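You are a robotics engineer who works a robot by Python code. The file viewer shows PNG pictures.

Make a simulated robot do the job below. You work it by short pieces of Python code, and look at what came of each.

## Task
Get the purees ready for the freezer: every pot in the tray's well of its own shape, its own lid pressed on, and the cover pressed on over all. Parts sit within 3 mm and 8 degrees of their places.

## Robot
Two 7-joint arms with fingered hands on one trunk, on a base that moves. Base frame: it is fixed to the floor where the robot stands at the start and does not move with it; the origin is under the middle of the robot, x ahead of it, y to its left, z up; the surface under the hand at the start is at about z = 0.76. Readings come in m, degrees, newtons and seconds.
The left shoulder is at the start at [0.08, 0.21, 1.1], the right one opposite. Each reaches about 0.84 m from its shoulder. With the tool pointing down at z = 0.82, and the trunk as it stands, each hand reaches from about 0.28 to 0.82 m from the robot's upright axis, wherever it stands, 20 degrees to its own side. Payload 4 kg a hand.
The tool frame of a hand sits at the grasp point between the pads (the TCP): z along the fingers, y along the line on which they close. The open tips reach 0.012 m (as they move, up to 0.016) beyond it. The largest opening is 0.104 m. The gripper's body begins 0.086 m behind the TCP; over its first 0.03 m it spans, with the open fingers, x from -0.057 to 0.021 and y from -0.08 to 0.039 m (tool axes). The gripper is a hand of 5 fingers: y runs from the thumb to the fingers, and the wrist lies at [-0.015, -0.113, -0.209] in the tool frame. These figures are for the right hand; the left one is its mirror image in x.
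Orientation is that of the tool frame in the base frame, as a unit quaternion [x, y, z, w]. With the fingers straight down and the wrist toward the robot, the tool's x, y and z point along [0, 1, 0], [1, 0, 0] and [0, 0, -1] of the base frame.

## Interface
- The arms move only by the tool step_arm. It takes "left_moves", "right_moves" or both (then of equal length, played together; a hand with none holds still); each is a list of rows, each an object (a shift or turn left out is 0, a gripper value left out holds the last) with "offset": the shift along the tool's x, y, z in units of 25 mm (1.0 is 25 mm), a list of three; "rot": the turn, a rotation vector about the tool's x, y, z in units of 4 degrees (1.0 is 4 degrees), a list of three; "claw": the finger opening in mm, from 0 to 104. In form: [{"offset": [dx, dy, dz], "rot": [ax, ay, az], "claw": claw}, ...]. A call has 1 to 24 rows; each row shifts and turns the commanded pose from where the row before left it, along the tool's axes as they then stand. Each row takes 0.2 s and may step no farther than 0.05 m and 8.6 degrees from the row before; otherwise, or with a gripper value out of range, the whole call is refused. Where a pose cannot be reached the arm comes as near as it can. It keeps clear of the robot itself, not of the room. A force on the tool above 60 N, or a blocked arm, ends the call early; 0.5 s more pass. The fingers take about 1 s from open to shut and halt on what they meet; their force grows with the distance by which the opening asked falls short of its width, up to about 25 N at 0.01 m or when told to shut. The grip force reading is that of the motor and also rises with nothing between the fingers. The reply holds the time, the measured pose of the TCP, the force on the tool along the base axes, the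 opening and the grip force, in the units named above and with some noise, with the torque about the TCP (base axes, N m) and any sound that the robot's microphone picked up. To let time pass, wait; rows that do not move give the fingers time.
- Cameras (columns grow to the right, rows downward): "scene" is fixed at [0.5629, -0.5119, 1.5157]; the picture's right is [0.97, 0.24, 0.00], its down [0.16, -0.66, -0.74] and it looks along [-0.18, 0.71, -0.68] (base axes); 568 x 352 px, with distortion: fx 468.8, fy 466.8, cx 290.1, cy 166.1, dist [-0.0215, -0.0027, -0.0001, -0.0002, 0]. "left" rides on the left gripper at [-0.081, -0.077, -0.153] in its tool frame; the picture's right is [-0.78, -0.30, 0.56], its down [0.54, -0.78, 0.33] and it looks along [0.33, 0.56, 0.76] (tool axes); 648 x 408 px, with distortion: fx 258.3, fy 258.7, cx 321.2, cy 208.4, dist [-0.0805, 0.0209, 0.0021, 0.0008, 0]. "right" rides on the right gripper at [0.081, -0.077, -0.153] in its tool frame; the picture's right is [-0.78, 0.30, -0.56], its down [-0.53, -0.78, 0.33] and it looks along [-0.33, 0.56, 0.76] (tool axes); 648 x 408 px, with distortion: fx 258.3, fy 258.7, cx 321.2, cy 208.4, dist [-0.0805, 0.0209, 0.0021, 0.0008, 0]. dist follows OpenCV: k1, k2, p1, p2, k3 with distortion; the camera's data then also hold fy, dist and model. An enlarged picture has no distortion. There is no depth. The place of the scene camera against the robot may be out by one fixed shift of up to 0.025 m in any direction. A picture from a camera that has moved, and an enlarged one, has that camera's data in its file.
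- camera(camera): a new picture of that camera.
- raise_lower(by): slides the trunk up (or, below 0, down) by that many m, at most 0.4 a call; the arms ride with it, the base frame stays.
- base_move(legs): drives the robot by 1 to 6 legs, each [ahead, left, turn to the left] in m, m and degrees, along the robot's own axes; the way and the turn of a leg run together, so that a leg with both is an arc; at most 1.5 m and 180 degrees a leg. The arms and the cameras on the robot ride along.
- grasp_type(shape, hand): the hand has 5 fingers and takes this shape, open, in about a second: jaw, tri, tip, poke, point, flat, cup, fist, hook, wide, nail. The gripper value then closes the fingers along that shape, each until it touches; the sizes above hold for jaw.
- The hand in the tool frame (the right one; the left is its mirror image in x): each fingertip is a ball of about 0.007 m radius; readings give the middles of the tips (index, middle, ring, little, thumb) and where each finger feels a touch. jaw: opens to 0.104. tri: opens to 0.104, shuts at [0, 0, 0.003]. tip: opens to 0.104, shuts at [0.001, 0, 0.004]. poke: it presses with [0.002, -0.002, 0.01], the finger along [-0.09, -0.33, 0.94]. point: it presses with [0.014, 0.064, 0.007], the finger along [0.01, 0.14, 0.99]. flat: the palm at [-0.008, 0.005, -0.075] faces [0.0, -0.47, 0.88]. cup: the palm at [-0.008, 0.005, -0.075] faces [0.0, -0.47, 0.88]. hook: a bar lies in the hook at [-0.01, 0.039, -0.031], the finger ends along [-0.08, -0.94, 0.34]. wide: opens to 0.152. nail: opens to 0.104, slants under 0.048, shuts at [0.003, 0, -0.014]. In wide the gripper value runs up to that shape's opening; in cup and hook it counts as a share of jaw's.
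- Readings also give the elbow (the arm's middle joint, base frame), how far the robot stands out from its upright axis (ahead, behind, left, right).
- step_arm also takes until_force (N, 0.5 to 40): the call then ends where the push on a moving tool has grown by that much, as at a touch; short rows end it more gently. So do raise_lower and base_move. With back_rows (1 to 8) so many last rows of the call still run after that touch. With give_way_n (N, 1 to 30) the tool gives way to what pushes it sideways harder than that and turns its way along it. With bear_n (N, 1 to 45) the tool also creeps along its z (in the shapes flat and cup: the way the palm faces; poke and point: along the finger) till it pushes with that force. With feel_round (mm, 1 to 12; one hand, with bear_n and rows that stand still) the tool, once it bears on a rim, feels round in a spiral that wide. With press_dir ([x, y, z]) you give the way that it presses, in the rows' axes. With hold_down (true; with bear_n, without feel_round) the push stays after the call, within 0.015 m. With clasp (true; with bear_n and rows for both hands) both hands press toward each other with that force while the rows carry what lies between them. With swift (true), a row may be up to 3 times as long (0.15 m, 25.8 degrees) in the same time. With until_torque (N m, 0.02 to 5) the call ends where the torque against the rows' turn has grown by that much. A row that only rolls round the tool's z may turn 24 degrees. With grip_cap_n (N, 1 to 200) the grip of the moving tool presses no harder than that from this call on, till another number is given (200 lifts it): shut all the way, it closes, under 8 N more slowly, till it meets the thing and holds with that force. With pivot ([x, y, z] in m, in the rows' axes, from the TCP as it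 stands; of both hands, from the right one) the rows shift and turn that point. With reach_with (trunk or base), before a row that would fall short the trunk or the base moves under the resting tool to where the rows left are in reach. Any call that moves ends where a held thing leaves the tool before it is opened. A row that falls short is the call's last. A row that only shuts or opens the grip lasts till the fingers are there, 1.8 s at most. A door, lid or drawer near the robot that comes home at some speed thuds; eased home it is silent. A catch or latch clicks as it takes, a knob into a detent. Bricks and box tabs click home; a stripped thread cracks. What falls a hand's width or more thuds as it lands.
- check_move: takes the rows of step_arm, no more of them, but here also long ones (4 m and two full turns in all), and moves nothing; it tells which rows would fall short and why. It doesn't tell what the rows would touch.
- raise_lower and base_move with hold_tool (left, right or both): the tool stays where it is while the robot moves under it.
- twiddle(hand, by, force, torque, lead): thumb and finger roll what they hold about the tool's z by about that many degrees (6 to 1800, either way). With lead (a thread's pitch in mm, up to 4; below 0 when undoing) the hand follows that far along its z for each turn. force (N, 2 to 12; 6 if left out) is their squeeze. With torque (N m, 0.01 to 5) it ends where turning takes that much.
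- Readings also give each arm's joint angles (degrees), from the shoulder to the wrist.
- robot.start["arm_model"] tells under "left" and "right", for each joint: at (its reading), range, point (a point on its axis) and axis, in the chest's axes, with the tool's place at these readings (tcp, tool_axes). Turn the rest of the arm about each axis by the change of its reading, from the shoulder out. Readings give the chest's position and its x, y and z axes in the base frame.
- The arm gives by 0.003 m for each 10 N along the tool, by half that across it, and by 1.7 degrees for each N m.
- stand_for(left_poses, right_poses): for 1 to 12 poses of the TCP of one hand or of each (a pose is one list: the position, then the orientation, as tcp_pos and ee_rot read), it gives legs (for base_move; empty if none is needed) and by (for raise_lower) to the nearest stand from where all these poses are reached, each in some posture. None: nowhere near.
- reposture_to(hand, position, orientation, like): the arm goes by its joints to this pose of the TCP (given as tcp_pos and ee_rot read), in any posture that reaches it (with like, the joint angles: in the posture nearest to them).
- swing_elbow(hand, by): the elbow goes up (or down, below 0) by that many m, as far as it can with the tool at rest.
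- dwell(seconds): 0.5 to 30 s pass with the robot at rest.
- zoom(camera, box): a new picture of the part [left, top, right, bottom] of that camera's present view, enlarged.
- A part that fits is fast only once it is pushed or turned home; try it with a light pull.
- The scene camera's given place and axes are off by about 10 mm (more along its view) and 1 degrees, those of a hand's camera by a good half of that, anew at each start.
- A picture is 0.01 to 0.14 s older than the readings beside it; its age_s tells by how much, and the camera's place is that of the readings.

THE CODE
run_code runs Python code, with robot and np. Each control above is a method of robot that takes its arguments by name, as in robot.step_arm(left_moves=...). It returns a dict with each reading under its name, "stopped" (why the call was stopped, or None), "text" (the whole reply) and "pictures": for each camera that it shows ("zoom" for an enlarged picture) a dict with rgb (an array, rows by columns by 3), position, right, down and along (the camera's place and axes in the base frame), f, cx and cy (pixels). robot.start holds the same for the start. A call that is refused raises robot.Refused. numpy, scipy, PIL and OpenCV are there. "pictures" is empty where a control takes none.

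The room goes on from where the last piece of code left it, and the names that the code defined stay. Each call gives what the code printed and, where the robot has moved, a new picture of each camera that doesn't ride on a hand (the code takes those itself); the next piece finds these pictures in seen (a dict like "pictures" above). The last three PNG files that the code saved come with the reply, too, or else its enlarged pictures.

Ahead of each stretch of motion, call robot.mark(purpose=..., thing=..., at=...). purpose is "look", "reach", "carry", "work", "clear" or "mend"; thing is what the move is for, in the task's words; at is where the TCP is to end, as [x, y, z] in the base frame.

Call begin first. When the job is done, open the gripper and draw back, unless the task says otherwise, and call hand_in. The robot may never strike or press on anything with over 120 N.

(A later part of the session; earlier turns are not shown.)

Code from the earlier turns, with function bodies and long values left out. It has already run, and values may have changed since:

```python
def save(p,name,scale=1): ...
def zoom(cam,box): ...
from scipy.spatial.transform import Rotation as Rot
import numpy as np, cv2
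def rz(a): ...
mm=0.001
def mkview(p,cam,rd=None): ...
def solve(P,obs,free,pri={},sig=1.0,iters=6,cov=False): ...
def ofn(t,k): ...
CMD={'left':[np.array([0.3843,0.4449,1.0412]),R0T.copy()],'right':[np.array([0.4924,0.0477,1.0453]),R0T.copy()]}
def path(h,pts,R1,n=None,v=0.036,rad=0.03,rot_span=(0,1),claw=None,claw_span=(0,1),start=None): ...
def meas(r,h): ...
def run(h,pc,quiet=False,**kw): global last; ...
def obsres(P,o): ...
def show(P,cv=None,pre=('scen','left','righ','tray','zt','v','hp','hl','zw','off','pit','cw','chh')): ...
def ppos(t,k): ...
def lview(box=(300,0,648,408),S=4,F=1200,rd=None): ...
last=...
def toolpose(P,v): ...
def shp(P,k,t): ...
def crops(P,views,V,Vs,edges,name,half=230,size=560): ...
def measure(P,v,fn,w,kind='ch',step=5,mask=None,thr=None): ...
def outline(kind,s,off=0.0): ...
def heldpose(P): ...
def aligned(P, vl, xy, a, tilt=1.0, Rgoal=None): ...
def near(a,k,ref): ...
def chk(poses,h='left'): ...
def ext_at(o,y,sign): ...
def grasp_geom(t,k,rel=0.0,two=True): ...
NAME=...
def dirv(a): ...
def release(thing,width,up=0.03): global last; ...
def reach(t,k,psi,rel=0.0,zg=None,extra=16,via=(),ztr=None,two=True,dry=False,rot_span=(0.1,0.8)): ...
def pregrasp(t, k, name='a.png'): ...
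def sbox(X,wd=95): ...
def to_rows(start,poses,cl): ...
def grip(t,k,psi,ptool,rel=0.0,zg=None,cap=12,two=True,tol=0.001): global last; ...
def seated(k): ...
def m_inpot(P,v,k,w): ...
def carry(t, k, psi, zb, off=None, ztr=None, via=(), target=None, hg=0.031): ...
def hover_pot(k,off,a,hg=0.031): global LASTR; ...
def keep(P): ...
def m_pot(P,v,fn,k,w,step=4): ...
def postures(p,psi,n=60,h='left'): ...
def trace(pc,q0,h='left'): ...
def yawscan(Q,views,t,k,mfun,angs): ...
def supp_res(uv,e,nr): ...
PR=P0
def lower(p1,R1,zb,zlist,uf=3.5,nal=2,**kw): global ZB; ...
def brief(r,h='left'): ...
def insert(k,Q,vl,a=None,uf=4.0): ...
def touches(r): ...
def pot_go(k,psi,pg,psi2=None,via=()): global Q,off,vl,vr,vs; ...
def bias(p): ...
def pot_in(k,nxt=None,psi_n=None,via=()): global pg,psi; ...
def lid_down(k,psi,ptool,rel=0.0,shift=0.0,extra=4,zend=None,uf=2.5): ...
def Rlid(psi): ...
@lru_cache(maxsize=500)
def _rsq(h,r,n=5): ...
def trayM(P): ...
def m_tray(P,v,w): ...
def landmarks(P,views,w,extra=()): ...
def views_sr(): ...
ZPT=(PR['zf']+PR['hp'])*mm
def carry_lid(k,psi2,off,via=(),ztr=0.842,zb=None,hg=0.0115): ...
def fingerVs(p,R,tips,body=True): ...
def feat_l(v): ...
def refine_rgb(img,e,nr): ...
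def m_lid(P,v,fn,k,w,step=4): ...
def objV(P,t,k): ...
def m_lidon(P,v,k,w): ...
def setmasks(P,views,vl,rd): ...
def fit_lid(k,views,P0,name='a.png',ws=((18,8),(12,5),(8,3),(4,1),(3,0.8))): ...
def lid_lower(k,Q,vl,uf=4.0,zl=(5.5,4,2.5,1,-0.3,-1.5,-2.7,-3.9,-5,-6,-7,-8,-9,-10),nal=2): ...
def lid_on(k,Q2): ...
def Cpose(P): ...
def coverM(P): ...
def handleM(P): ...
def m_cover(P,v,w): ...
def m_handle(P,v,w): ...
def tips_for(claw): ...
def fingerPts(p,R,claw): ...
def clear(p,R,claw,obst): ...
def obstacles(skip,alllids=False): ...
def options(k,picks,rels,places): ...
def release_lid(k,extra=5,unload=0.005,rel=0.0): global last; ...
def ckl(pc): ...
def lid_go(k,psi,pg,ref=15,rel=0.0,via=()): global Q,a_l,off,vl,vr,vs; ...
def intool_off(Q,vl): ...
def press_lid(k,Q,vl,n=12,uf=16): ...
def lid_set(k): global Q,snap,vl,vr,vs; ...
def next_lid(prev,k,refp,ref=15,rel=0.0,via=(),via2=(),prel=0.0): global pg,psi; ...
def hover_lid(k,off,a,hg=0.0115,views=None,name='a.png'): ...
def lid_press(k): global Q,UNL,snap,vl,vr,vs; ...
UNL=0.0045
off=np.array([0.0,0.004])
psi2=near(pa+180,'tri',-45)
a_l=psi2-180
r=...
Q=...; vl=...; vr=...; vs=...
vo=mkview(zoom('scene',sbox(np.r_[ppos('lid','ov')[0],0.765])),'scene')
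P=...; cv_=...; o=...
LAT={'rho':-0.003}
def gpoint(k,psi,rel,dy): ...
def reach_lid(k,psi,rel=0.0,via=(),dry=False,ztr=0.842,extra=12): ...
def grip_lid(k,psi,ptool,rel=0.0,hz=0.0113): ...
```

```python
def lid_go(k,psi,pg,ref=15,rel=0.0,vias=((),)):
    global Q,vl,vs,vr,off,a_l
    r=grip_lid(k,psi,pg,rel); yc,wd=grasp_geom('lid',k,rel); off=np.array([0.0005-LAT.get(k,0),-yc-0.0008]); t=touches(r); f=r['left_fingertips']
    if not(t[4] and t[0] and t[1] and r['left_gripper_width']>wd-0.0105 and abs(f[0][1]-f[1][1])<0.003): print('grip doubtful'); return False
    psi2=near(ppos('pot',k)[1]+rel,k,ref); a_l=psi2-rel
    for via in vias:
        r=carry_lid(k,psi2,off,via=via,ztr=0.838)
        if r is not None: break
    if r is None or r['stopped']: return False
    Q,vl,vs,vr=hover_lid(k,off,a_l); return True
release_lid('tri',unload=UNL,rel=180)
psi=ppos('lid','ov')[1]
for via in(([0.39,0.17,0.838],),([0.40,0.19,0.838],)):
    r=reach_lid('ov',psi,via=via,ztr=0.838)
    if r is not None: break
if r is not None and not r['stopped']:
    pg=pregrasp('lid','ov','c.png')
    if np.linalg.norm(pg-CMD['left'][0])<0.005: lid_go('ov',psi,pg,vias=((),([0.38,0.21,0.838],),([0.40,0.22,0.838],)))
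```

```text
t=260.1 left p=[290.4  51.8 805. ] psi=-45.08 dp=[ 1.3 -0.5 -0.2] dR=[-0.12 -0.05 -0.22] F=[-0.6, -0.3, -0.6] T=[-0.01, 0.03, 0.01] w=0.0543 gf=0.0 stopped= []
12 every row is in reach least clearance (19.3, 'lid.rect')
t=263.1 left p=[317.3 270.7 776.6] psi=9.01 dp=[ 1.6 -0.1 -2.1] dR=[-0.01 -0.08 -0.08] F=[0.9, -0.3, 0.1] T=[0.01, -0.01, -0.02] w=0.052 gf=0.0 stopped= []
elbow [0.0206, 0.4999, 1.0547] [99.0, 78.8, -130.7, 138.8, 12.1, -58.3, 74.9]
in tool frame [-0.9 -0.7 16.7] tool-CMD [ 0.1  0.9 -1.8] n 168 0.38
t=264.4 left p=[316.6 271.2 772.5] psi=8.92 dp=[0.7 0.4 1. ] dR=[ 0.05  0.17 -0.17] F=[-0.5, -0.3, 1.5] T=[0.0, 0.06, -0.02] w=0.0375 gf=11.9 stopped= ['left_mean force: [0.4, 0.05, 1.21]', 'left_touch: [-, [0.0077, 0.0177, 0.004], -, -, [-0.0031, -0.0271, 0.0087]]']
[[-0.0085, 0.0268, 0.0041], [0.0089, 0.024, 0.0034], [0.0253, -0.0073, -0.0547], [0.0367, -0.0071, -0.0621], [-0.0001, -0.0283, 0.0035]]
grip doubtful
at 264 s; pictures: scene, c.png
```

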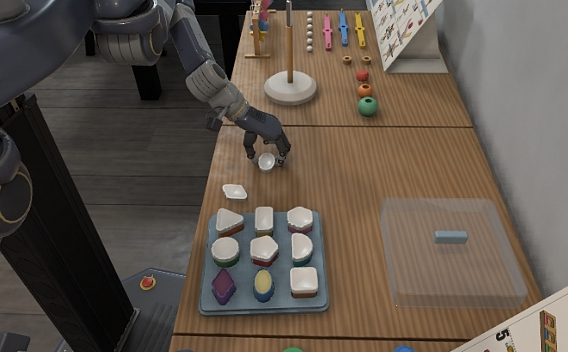

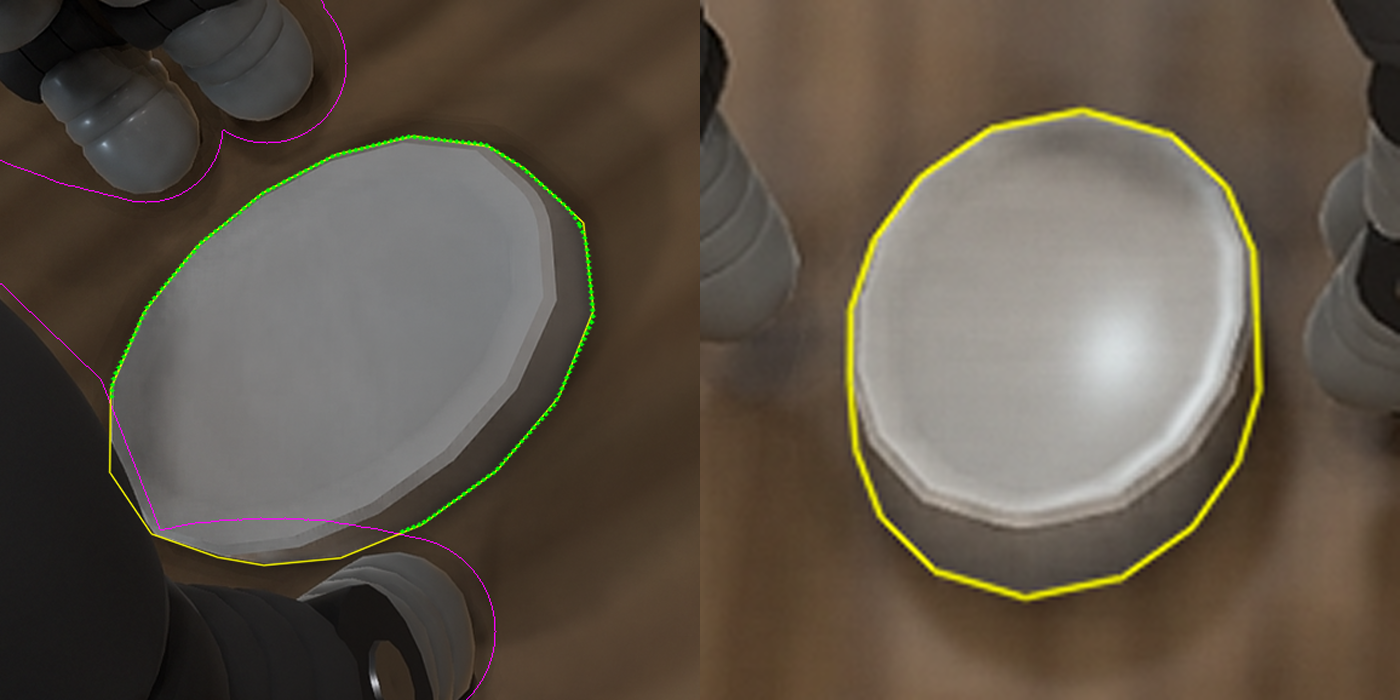

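```python
r=robot.dwell(seconds=0.5); last=r; brief(r); print(r['left_fingertips'])
vg=lview((275,185,440,335),5,1400); vs=mkview(zoom('scene',sbox(np.r_[ppos('lid','ov')[0],0.77])),'scene')
crops(PR,(vg,vs),objV(PR,'lid','ov'),[objV(PR,'lid','ov')],[],'a.png',size=700)
```

```text
t=264.9 left p=[316.4 271.3 772.2] psi=8.92 dp=[0.5 0.5 0.7] dR=[-0.01 -0.08 -0.17] F=[0.9, 0.0, 1.0] T=[-0.03, 0.02, 0.03] w=0.0353 gf=12.2 stopped= ['left_mean force: [-0.87, 0.37, 0.75]', 'left_touch: [[-0.0084, 0.02, 0.0041], [0.0083, 0.0186, 0.0027], -, -, [-0.0008, -0.0191, 0.0035]]']
[[-0.0083, 0.0248, 0.0031], [0.0089, 0.024, 0.0034], [0.0246, -0.0078, -0.0602], [0.0363, -0.0081, -0.0657], [-0.0001, -0.0249, 0.0016]]
at 265 s; pictures: scene, a.png
```

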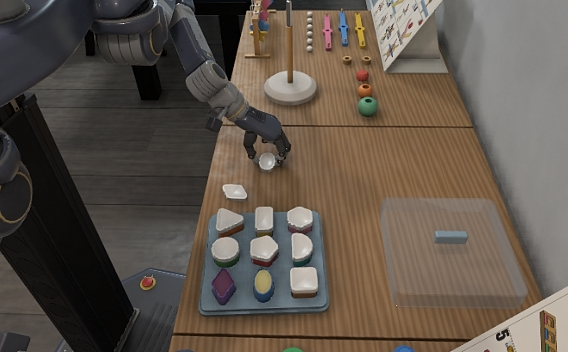

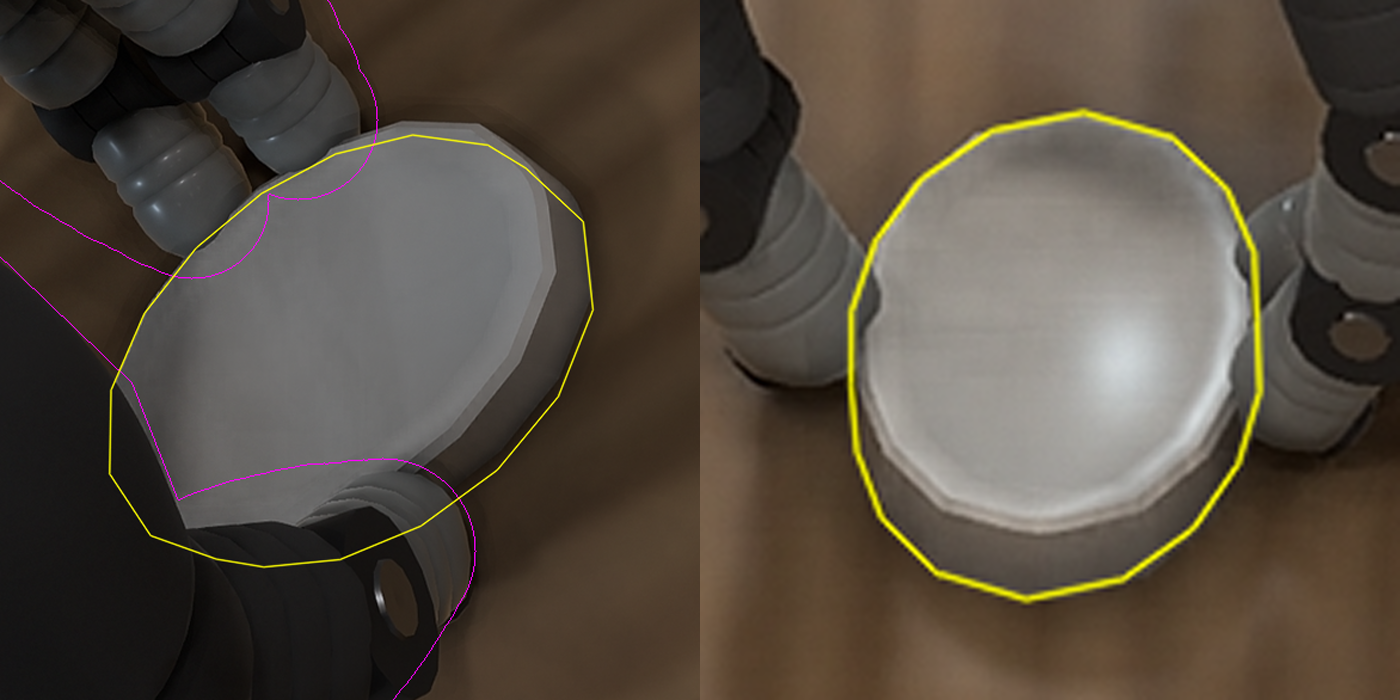

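```python
import inspect
yc,wd=grasp_geom('lid','ov'); off=np.array([0.0005,-yc-0.0003]); psi2=near(ppos('pot','ov')[1],'ov',15); a_l=psi2
print(yc,wd,psi2,ppos('pot','ov'),ppos('lid','ov'))
for via in ((),([0.38,0.21,0.838],),([0.40,0.22,0.838],)):
    r=carry_lid('ov',psi2,off,via=via,ztr=0.838)
    if r is not None: break
if r is not None and not r['stopped']:
    Q,vl,vs,vr=hover_lid('ov',off,a_l)
```

```text
-0.0005022336700345725 0.03964997120771575 13.910388480208074 (array([ 0.40132673, -0.07158636]), np.float64(13.910388480208074)) (array([0.31569662, 0.27078465]), np.float64(9.089364780183761))
16 left hand would fall short: row 3, 4, 5, 6, 7, 8, 9, 10, 11, 12, 13, 14 (row 3: the arm would meet the robot's body; short by 0.006 m and 0.0 degrees; another posture of the arm reaches the last pose; with reach_with the robot loo
16 every row is in reach
t=266.0 left p=[321.1 265.7 829.6] psi=8.92 dp=[-80.2 337.8   7.1] dR=[-0.01 -0.08 -4.99] F=[0.3, 0.2, 0.2] T=[-0.02, 0.01, 0.0] w=0.0356 gf=12.1 stopped= ['left_touch: [[-0.0074, 0.0197, 0.0047], [0.0078, 0.0195, 0.0033], -, -, [-0.0011, -0.0199, 0.0026]]', "left hand out of reach, approached as far as the arm can: row 3 (row 3: the arm would meet the robot's body; short by 0.004 m and 0.0 degrees)"]
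elbow [0.0432, 0.5068, 1.1148] [93.5, 90.0, -119.2, 143.7, 26.2, -60.1, 79.0] [[-0.0091, 0.0248, 0.0046], [0.0094, 0.0246, 0.0031], [0.0256, -0.0043, -0.0646], [0.0364, -0.0051, -0.0706], [-0.0001, -0.0249, 0.0016]]
tray shift [-0.14, 0.02, 0.1] landmarks [('left', 2, 0.08), ('scene', 9, 0.14), ('right', 10, 0.18)]
tool-CMD [-80.7 339.2   6.4] [ 0.01 -0.03 -4.97]
h.x=321.18±0.56 h.y=266.19±0.45 h.z=817.28±0.99 h.a=10.02±0.85 h.rx=0.65±0.90 h.ry=0.83±1.37
[('left', 117, 277, 0.23)]
in tool [-0.94  0.26 11.62] lid-pot [-80.09 337.8   14.27  -3.98]
at 266 s; pictures: scene, a.png
```

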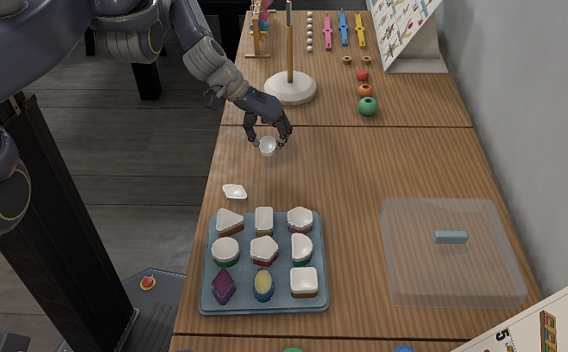

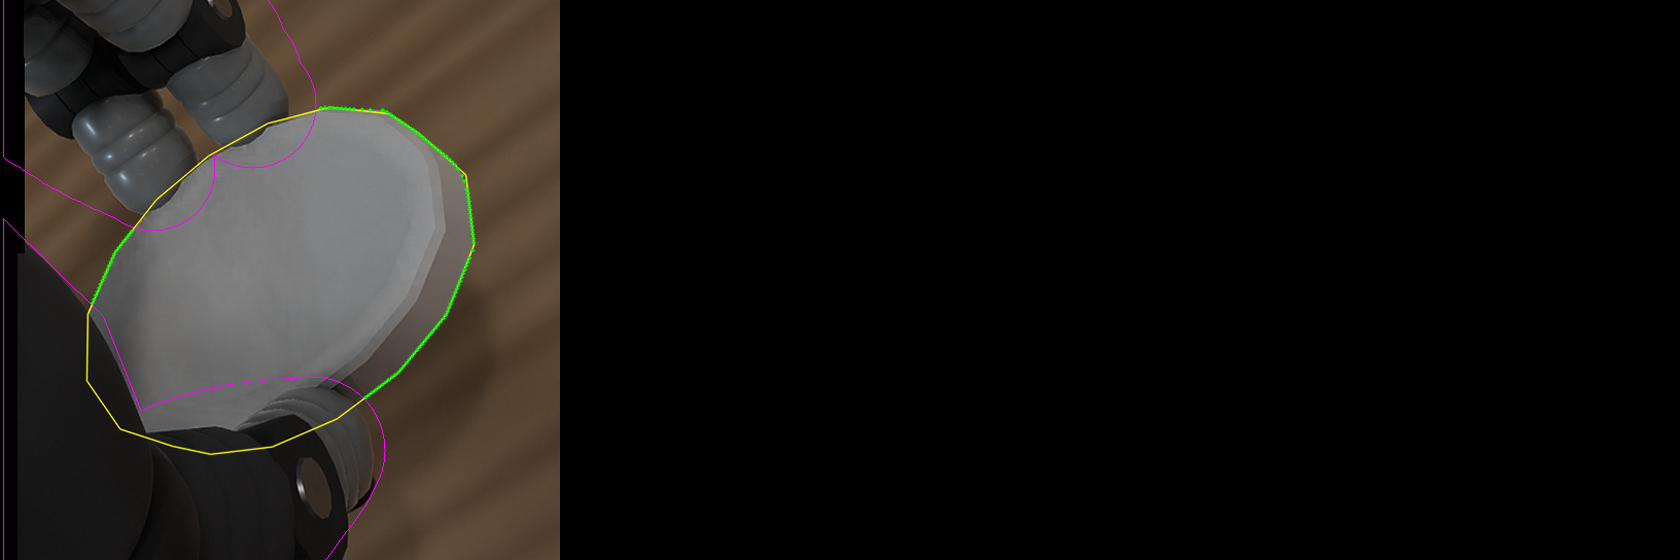

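```python
pt,Rt_=toolpose(Q,vl); pm,Rm=meas(last,'left')
print(pt,pm)
CMD['left']=[ (pt+pm)/2, Rlid(8.92)]
print(np.degrees(Rot.from_matrix(Rm@CMD['left'][1].T).as_rotvec()))
it=intool_off(Q,vl); print(it)
psi2=PR['pot.ov.a']-(Q['h.a']-8.92); psi2=near(psi2,'ov',15); print(psi2)
R2=Rlid(psi2); g=np.r_[ppos('pot','ov')[0],0]-R2@np.r_[it[:2],0]; g[2]=ZPT+0.008+it[2]
for via in ([0.385,0.25,0.838],[0.40,0.24,0.838],[0.42,0.22,0.838],[0.37,0.255,0.836]):
    pc=path('left',[via,[g[0],g[1],0.838],g],R2,v=0.036,rad=0.04)
    print(via,len(pc[0]),ckl(pc)[:200])
```

```text
[0.32051296 0.26703283 0.82888894] [0.3211 0.2657 0.8296]
[-0.01370647 -0.08260243  0.00139757]
[-0.00093813  0.0002609   0.01162056]
12.807816227786054
[0.385, 0.25, 0.838] 14 every row is in reach
[0.4, 0.24, 0.838] 14 every row is in reach
[0.42, 0.22, 0.838] 14 every row is in reach
[0.37, 0.255, 0.836] 13 every row is in reach
at 266 s; pictures: scene
```

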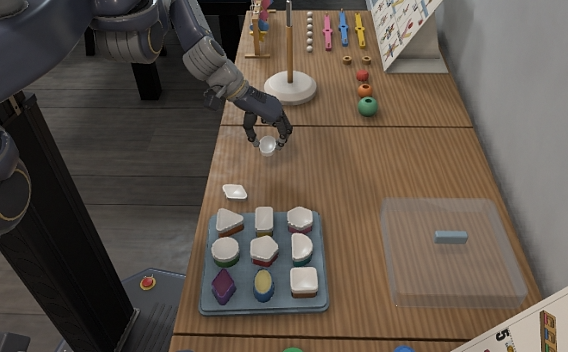

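```python
pc=path('left',[[0.40,0.24,0.838],[g[0],g[1],0.838],g],R2,v=0.034,rad=0.04)
print(ckl(pc)[:200])
robot.mark(purpose='carry',thing='oval lid',at=[g[0],g[1],g[2]-0.012])
r=run('left',pc); print(r['left_elbow'],r['left_joint angles'],r['left_fingertips'])
if not r['stopped'] and 'out of reach' not in r['text']:
    off=it[:2]; a_l=near(PR['pot.ov.a'],'ov',15)
    Q,vl,vs,vr=hover_lid('ov',off,a_l,hg=it[2])
```

```text
every row is in reach
t=269.8 left p=[401.1 -71.5 823.9] psi=13.17 dp=[ 0.2 -0.8  1.3] dR=[-0.22 -0.11  0.35] F=[-0.8, -0.4, -0.8] T=[0.03, 0.01, 0.02] w=0.0353 gf=11.5 stopped= ['left_touch: [[-0.0078, 0.0202, 0.004], [0.008, 0.019, 0.0021], -, -, [-0.0009, -0.0199, 0.003]]']
[0.3749, 0.2011, 1.0434] [-5.2, 78.2, -94.9, 98.7, 42.8, -104.3, 114.3] [[-0.0091, 0.0248, 0.0046], [0.0094, 0.0246, 0.0031], [0.0256, -0.0043, -0.0646], [0.0364, -0.0051, -0.0706], [-0.0001, -0.0249, 0.0016]]
tray shift [-0.12, -0.08, 0.1] landmarks [('left', 4, 0.14), ('scene', 8, 0.12), ('right', 8, 0.19)]
tool-CMD [ 0.1 -0.9  2.1] [-0.21 -0.24  0.23]
h.x=402.15±0.08 h.y=-72.04±0.09 h.z=812.50±0.13 h.a=15.45±0.33 h.rx=1.62±0.26 h.ry=0.17±0.58
[('left', 113, 277, 0.35), ('scene', 92, 135, 0.25), ('right', 81, 146, 0.21)]
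in tool [-0.59  0.75 12.27] lid-pot [ 0.83 -0.41  9.5   1.38]
at 270 s; pictures: scene, a.png
```

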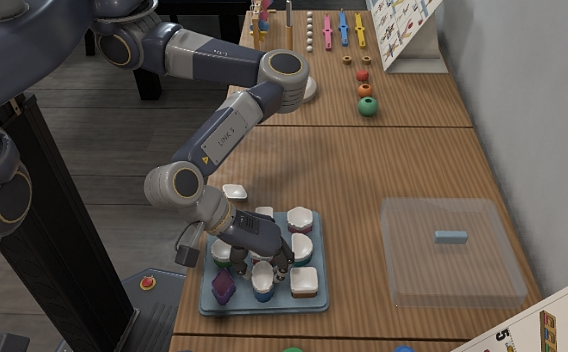

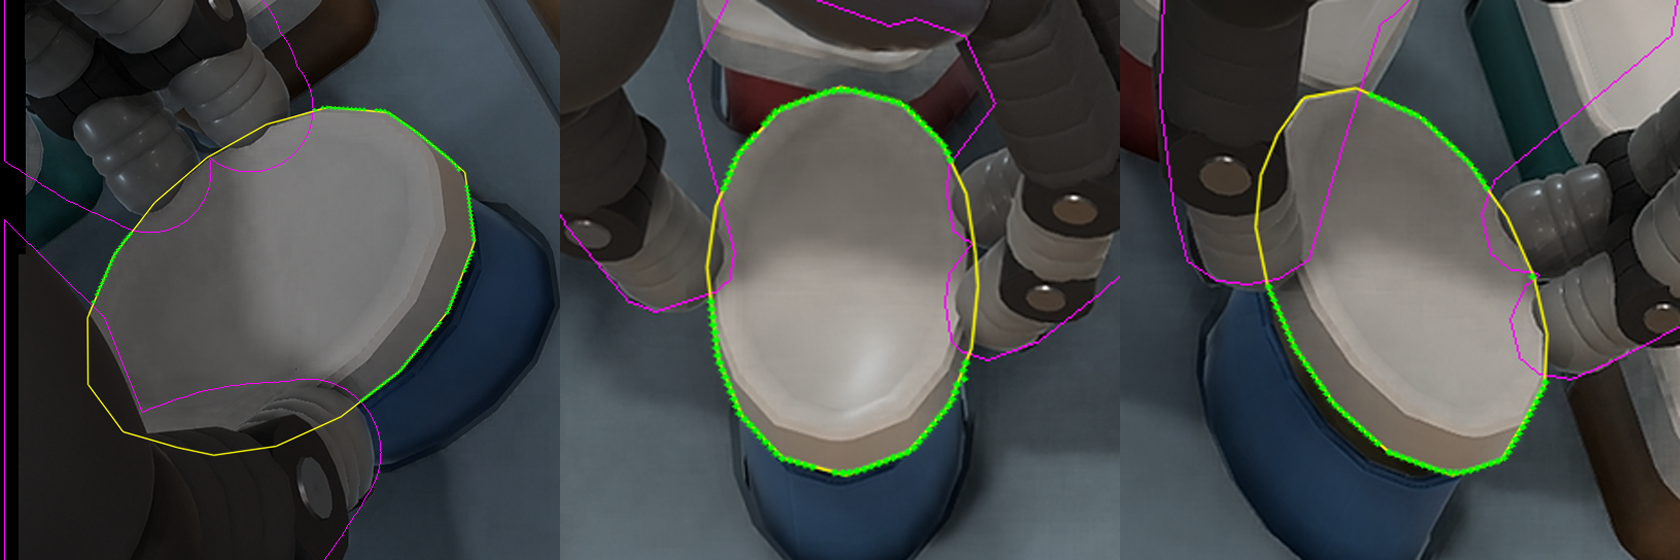

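```python
ok=lid_set('ov'); print(ok)
```

```text
t=273.2 left p=[401.8 -70.1 808.1] psi=11.71 dp=[0. 0. 0.] dR=[-0.   -0.45  0.26] F=[1.2, 0.4, 1.0] T=[0.01, -0.04, -0.02] w=0.0359 gf=11.8 stopped=stopped in row 14 (left hand): the force on the tool changed by as much as was asked; the  ['left_touch: [[-0.0078, 0.0195, 0.0027], [0.008, 0.0189, 0.0041], -, -, [-0.0008, -0.0204, 0.0029]]']
base of held thing at z = 796.3
lid base - rim -6.7
tray shift [-0.01, 0.08, -0.0] landmarks [('left', 4, 0.14), ('scene', 8, 0.13), ('right', 8, 0.18)]
tool-CMD [ 0.5 -0.4  0.2] [-0.1  -0.33  0.22]
h.x=401.72±0.08 h.y=-72.32±0.08 h.z=796.91±0.13 h.a=14.42±0.34 h.rx=0.21±0.26 h.ry=-0.10±0.60
[('left', 120, 278, 0.33), ('scene', 91, 133, 0.21), ('right', 75, 140, 0.16)]
in tool [-0.91  0.57 11.82] lid-pot [ 0.41 -0.7  -6.1   0.36]
t=275.7 left p=[402.7 -71.8 804.3] psi=11.88 dp=[ 2.1 -0.5  5.2] dR=[-0.31 -0.64  0.42] F=[-0.1, 0.7, 13.5] T=[0.05, -0.05, 0.04] w=0.0359 gf=11.6 stopped= ['left_touch: [[-0.0088, 0.0187, 0.0026], [0.0083, 0.0191, 0.0032], -, -, [-0.0001, -0.0199, 0.0033]]', 'heard: snap']
tray shift [0.02, -0.05, -0.01] landmarks [('left', 4, 0.13), ('scene', 8, 0.15), ('right', 8, 0.18)]
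tool-CMD [ 0.7 -0.3 -0.3] [-0.35 -0.64  0.3 ]
h.x=401.82±0.08 h.y=-72.36±0.08 h.z=796.82±0.13 h.a=14.37±0.35 h.rx=0.15±0.26 h.ry=-0.03±0.58
[('left', 114, 282, 0.34), ('scene', 88, 133, 0.21), ('right', 75, 140, 0.18)]
in tool [-0.61  0.1   7.97] lid-pot [ 0.5  -0.73 -6.19  0.3 ]
SNAP
True
at 276 s; pictures: scene, a.png, b.png
```

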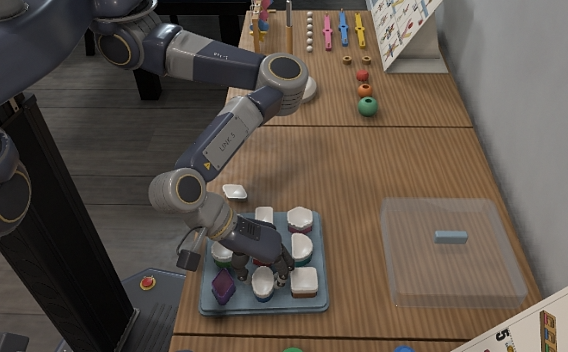

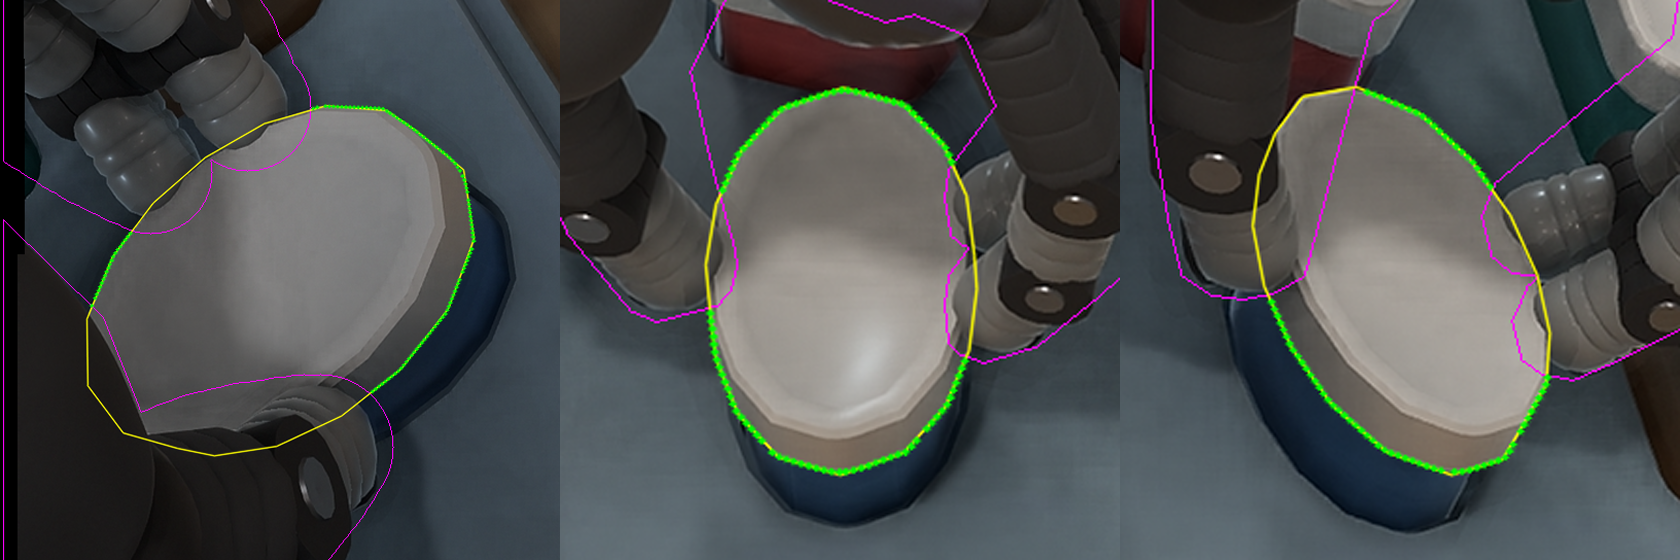

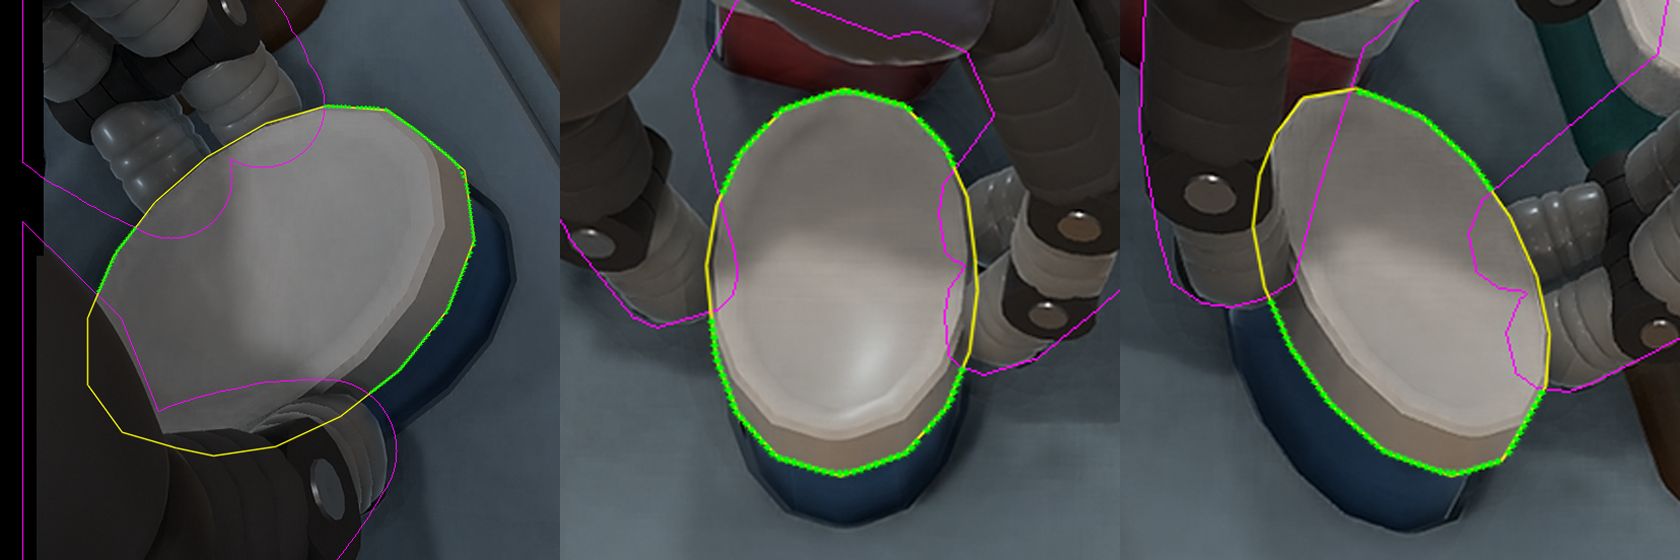

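```python
r=release_lid('ov',unload=UNL)
print(ppos('lid','rho'),ppos('pot','rho'),LAT)
a0=ppos('lid','rho')[1]
for rel,psi in ((-31,a0-31),(0,a0),(31,a0+31),(31,a0+31-180),(0,a0-180)):
    for via in ((),([0.36,0.12,0.838],),([0.38,0.14,0.838],)):
        print(rel,round(psi),via,end=' ')
        reach_lid('rho',psi,rel,via=via,dry=True,ztr=0.838)
```

```text
t=276.6 left p=[399.7 -71.  803. ] psi=11.78 dp=[-0.9  0.3 -1.6] dR=[-0.11 -0.21  0.33] F=[-0.3, 0.3, -0.2] T=[0.01, 0.02, 0.0] w=0.0415 gf=0.1 stopped= []
(array([0.27143821, 0.15907252]), np.float64(68.22275024928118)) (array([ 0.33217548, -0.08969059]), np.float64(14.71541199096527)) {'rho': -0.003}
-31 37 () 12 every row is in reach least clearance (18.2, 'lid.rnd')
-31 37 ([0.36, 0.12, 0.838],) 13 every row is in reach least clearance (18.2, 'lid.pent')
-31 37 ([0.38, 0.14, 0.838],) 13 every row is in reach least clearance (18.2, 'lid.pent')
0 68 () 13 left hand would fall short: row 9, 10, 11 (row 9: joint 6, 7 at its end (1 is at the shoulder); short by 0.018 m and 4.0 degrees;  least clearance (18.2, 'lid.rnd')
0 68 ([0.36, 0.12, 0.838],) 13 left hand would fall short: row 10, 11 (row 10: joint 6, 7 at its end (1 is at the shoulder); short by 0.022 m and 5.0 degrees; an least clearance (18.3, 'lid.pent')
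0 68 ([0.38, 0.14, 0.838],) 13 left hand would fall short: row 10, 11 (row 10: joint 6, 7 at its end (1 is at the shoulder); short by 0.015 m and 3.0 degrees; an least clearance (18.3, 'lid.pent')
31 99 () 18 left hand would fall short: row 10, 11, 12, 13, 14, 15 (row 10: joint 6, 7 at its end (1 is at the shoulder); short by 0.01 m and  least clearance (18.3, 'lid.rnd')
31 99 ([0.36, 0.12, 0.838],) 18 left hand would fall short: row 12, 13, 14, 15 (row 12: joint 6, 7 at its end (1 is at the shoulder); short by 0.019 m and 6.0 deg least clearance (18.3, 'lid.pent')
31 99 ([0.38, 0.14, 0.838],) 17 left hand would fall short: row 12, 13, 14 (row 12: joint 6, 7 at its end (1 is at the shoulder); short by 0.025 m and 7.0 degrees least clearance (18.3, 'lid.pent')
31 -81 () 19 every row is in reach least clearance (18.1, 'lid.ov')
31 -81 ([0.36, 0.12, 0.838],) 18 every row is in reach least clearance (18.1, 'lid.pent')
31 -81 ([0.38, 0.14, 0.838],) 18 every row is in reach least clearance (18.1, 'lid.pent')
0 -112 () 24 every row is in reach least clearance (14.5, 'lid.ov')
0 -112 ([0.36, 0.12, 0.838],) 24 every row is in reach least clearance (15.4, 'lid.ov')
0 -112 ([0.38, 0.14, 0.838],) 23 every row is in reach least clearance (16.4, 'lid.ov')
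at 277 s; pictures: scene
```

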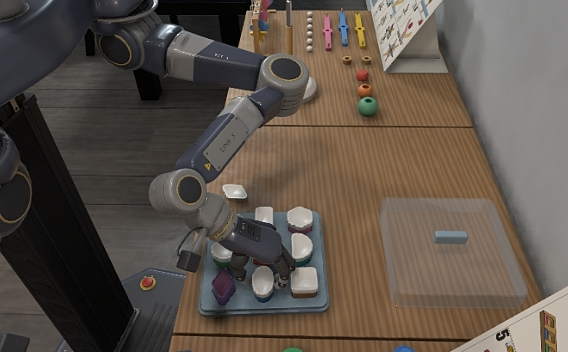

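```python
from PIL import Image,ImageDraw
k='rho'
ims=[]
for rel in (-31,0,31):
    o=outline(k,shp(PR,k,'l'),PR['offl']*mm)@rz(np.radians(-rel))[:2,:2].T
    yc,wd=grasp_geom('lid',k,rel)
    print(rel,yc,wd,np.round(o[::max(1,len(o)//16)]*1000,1).tolist())
    im=Image.new('RGB',(500,500),'white'); d=ImageDraw.Draw(im)
    T=lambda p:(250+p[0]*6000,250-p[1]*6000)
    d.line([T(p) for p in list(o)+[o[0]]],fill='black',width=2)
    ims.append(im)
W=Image.new('RGB',(1500,500)); [W.paste(i,(500*j,0)) for j,i in enumerate(ims)]; W.save('a.png')
print(gpoint('rho',37,-31,0.0007))
```

```text
-31 6.882326775026898e-05 0.04269727116275519 [[21.2, 7.4], [21.0, 9.0], [20.6, 10.5], [19.9, 11.9], [18.9, 13.2], [17.8, 14.3], [16.5, 15.2], [-8.1, 28.8], [-11.1, 29.8], [-14.3, 29.8], [-17.2, 28.6], [-19.6, 26.6], [-21.1, 23.8], [-21.6, 20.7], [-21.2, -7.4], [-21.0, -9.0], [-20.6, -10.5], [-19.9, -11.9], [-18.9, -13.2], [-17.8, -14.3], [-16.5, -15.2], [8.1, -28.8], [11.1, -29.8], [14.3, -29.8], [17.2, -28.6], [19.6, -26.6], [21.1, -23.8], [21.6, -20.7]]
0 -0.00147364716488344 0.04341854300385216 [[22.0, -4.6], [22.6, -3.1], [23.0, -1.6], [23.2, 0.0], [23.0, 1.6], [22.6, 3.1], [22.0, 4.6], [7.8, 28.9], [5.8, 31.3], [3.1, 32.8], [0.0, 33.4], [-3.1, 32.8], [-5.8, 31.3], [-7.8, 28.9], [-22.0, 4.6], [-22.6, 3.1], [-23.0, 1.6], [-23.2, 0.0], [-23.0, -1.6], [-22.6, -3.1], [-22.0, -4.6], [-7.8, -28.9], [-5.8, -31.3], [-3.1, -32.8], [0.0, -33.4], [3.1, -32.8], [5.8, -31.3], [7.8, -28.9]]
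31 6.882326775026898e-05 0.04269727116275519 [[16.5, -15.2], [17.8, -14.3], [18.9, -13.2], [19.9, -11.9], [20.6, -10.5], [21.0, -9.0], [21.2, -7.4], [21.6, 20.7], [21.1, 23.8], [19.6, 26.6], [17.2, 28.6], [14.3, 29.8], [11.1, 29.8], [8.1, 28.8], [-16.5, 15.2], [-17.8, 14.3], [-18.9, 13.2], [-19.9, 11.9], [-20.6, 10.5], [-21.0, 9.0], [-21.2, 7.4], [-21.6, -20.7], [-21.1, -23.8], [-19.6, -26.6], [-17.2, -28.6], [-14.3, -29.8], [-11.1, -29.8], [-8.1, -28.8]]
(array([0.27385767, 0.15713931]), np.float64(0.04269727116275519))
at 277 s; pictures: a.png
```

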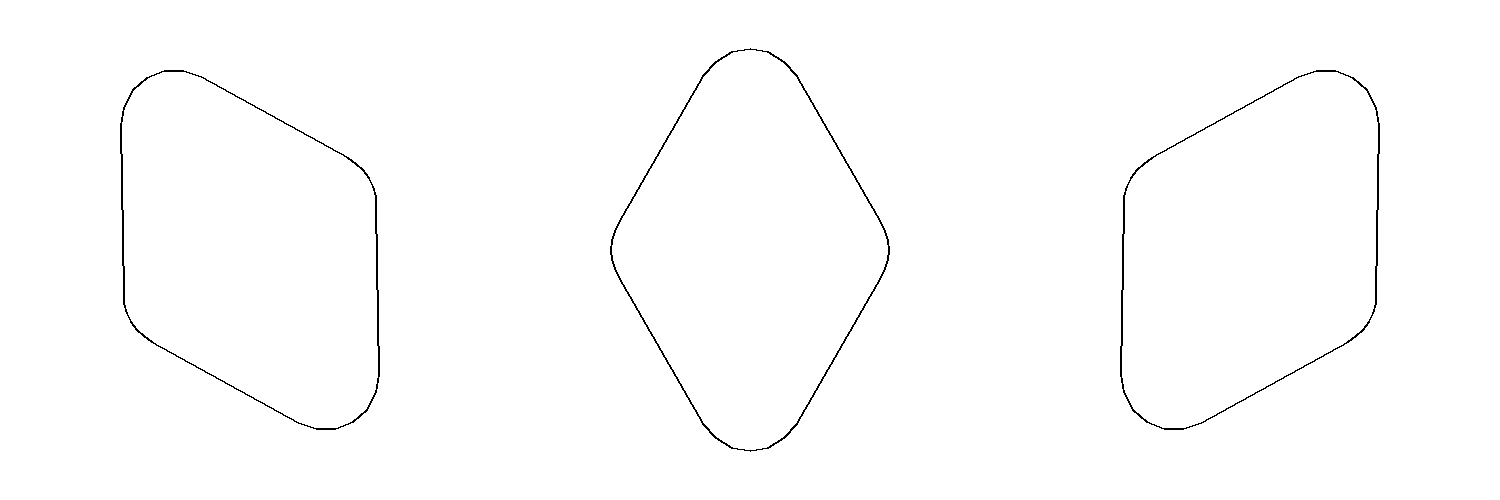

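```python
LAT['rho']=-0.0035; REL=-30.2; psi=a0+REL
# test whole way, there and back
g,wd=gpoint('rho',psi,REL,0.0005); gp=ppos('pot','rho')[0]; p0=CMD['left'][0]
psi2=near(ppos('pot','rho')[1]+REL,'rho',-16); print(psi,psi2)
seq=[([p0[0],p0[1],0.838],12),([0.36,0.05,0.838],22),([g[0],g[1],0.838],psi),([g[0],g[1],0.772],psi),([g[0],g[1],0.838],psi),([0.31,0.05,0.838],10),([gp[0],gp[1],0.838],psi2),([gp[0],gp[1],0.80],psi2)]
print(chk(seq))
r=reach_lid('rho',psi,REL,via=(),ztr=0.836)
if r is not None:
    print('out of reach' in r['text'])
    pg=pregrasp('lid','rho')
```

```text
38.022750249281174 -15.484588009034729
every row is in reach
12 every row is in reach least clearance (16.2, 'lid.rnd')
t=279.5 left p=[275.  156.6 777.5] psi=37.95 dp=[ 1.  -0.  -1.2] dR=[-0.12 -0.2  -0.08] F=[0.0, -0.2, 0.5] T=[-0.04, 0.02, 0.04] w=0.0526 gf=0.1 stopped= []
elbow [0.366, 0.2941, 1.094] [13.4, 85.2, -132.1, 135.7, 47.4, -103.9, 170.8]
False
in tool frame [ 3.3 -2.  17.2] tool-CMD [ 0.7  0.9 -1.3] n 169 0.15
at 279 s; pictures: scene, a.png
```

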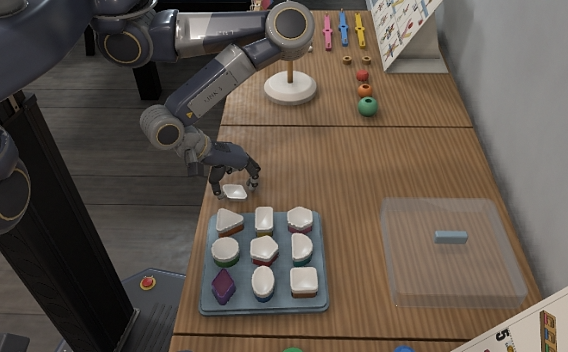

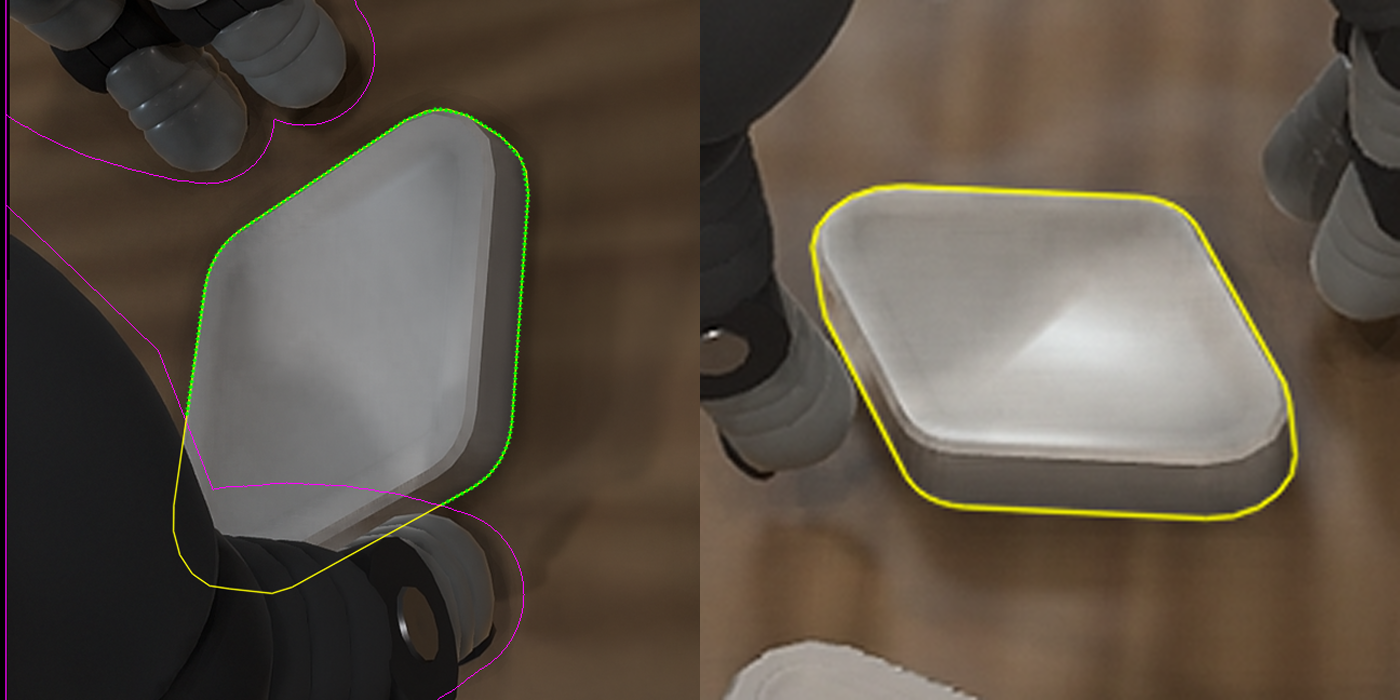

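```python
r=grip_lid('rho',psi,pg,REL); f=r['left_fingertips']; t=touches(r); print(t,r['left_gripper_width'])
v=lview((275,185,440,335),5,900); save([v['rgb']] if False else v['rgb'],'a.png') if False else None
Image.fromarray(zoom('left',(275,185,440,335))['rgb']).save('a.png')
```

```text
t=280.9 left p=[274.7 155.7 772.9] psi=38.05 dp=[ 0.5 -1.1  1.4] dR=[-0.43 -0.05  0.02] F=[-1.2, -0.9, 4.2] T=[-0.14, 0.07, -0.01] w=0.0391 gf=11.7 stopped= ['left_mean force: [-0.31, -0.13, 3.7]', 'left_touch: [[-0.0092, 0.0195, 0.0043], [0.0075, 0.0189, 0.0038], -, -, [-0.0022, -0.0272, 0.007]]']
[[-0.0097, 0.0251, 0.0046], [0.0079, 0.0246, 0.0038], [0.0249, -0.0062, -0.0573], [0.0359, -0.0085, -0.0638], [0.0002, -0.0297, 0.003]]
[True, True, False, False, True] 0.0391
at 281 s; pictures: scene, a.png
```

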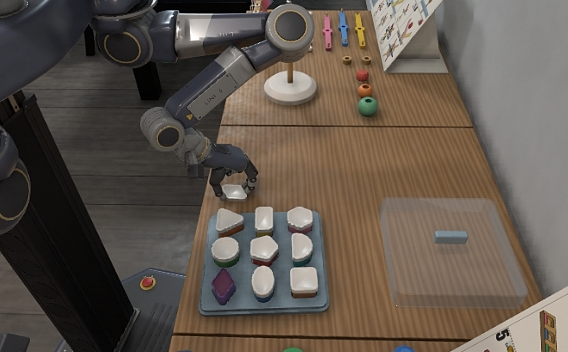

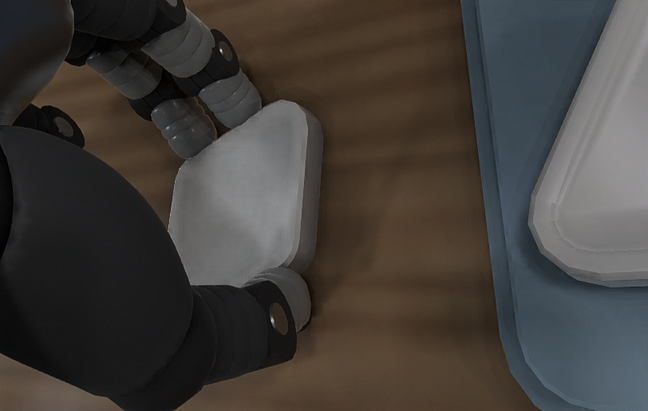

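```python
p,R=CMD['left']; gp=ppos('pot','rho')[0]
robot.mark(purpose='carry',thing='diamond lid',at=[gp[0],gp[1],0.81])
r=run('left',([(p+[0,0,0.002],R)],[None])); f=r['left_fingertips']; t=touches(r); print(f,t)
if t[0] and t[1] and t[4] and abs(f[0][1]-f[1][1])<0.002 and r['left_gripper_width']>0.034:
    off=np.array([0.0005-LAT['rho'],(f[0][1]+f[1][1])/4+f[4][1]/2]); a_l=psi2-REL; print(off)
    for via in ((),([0.32,0.10,0.836],),([0.34,0.10,0.836],)):
        r=carry_lid('rho',psi2,off,via=via,ztr=0.836)
        if r is not None: break
    if r is not None and not r['stopped'] and 'out of reach' not in r['text']:
        Q,vl,vs,vr=hover_lid('rho',off,a_l)
```

```text
t=281.6 left p=[274.  155.7 773.5] psi=38.05 dp=[-0.2 -1.1 -0. ] dR=[-0.23 -0.15  0.02] F=[0.3, 0.2, -0.6] T=[-0.02, 0.02, -0.03] w=0.0366 gf=12.1 stopped= ['left_touch: [[-0.0094, 0.0196, 0.0037], [0.009, 0.0197, 0.0044], -, -, [0.0004, -0.0221, 0.0029]]']
[[-0.0081, 0.025, 0.004], [0.0087, 0.025, 0.0035], [0.0256, -0.0071, -0.0627], [0.0361, -0.007, -0.0679], [-0.0003, -0.0277, 0.0029]] [True, True, False, False, True]
[ 0.004   -0.00135]
13 every row is in reach
t=284.7 left p=[331.8 -94.9 823.1] psi=-15.28 dp=[-0.6 -1.   0.6] dR=[-0.01 -0.17  0.21] F=[-0.6, 0.2, 1.0] T=[0.0, 0.02, 0.04] w=0.0362 gf=12.0 stopped= ['left_touch: [[-0.008, 0.0199, 0.0038], [0.0089, 0.02, 0.0043], -, -, [0.0008, -0.0223, 0.0033]]']
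elbow [0.377, 0.1859, 1.1486] [-8.8, 96.7, -111.4, 112.1, 50.7, -81.3, 115.4] [[-0.0081, 0.025, 0.004], [0.0087, 0.025, 0.0035], [0.025, -0.0038, -0.0656], [0.0368, -0.0061, -0.0698], [0.0009, -0.0282, 0.0028]]
tray shift [0.01, 0.05, -0.05] landmarks [('left', 4, 0.1), ('scene', 8, 0.14), ('right', 9, 0.16)]
tool-CMD [-0.2 -0.5  0.8] [-0.06 -0.09  0.23]
h.x=332.70±0.06 h.y=-89.76±0.07 h.z=811.25±0.10 h.a=14.87±0.19 h.rx=1.27±0.23 h.ry=-0.78±0.31
[('left', 118, 294, 0.16), ('scene', 59, 140, 0.14), ('right', 103, 175, 0.23)]
in tool [ 4.65 -1.01 12.03] lid-pot [0.63 0.09 8.25 0.27]
at 285 s; pictures: scene, a.png
```

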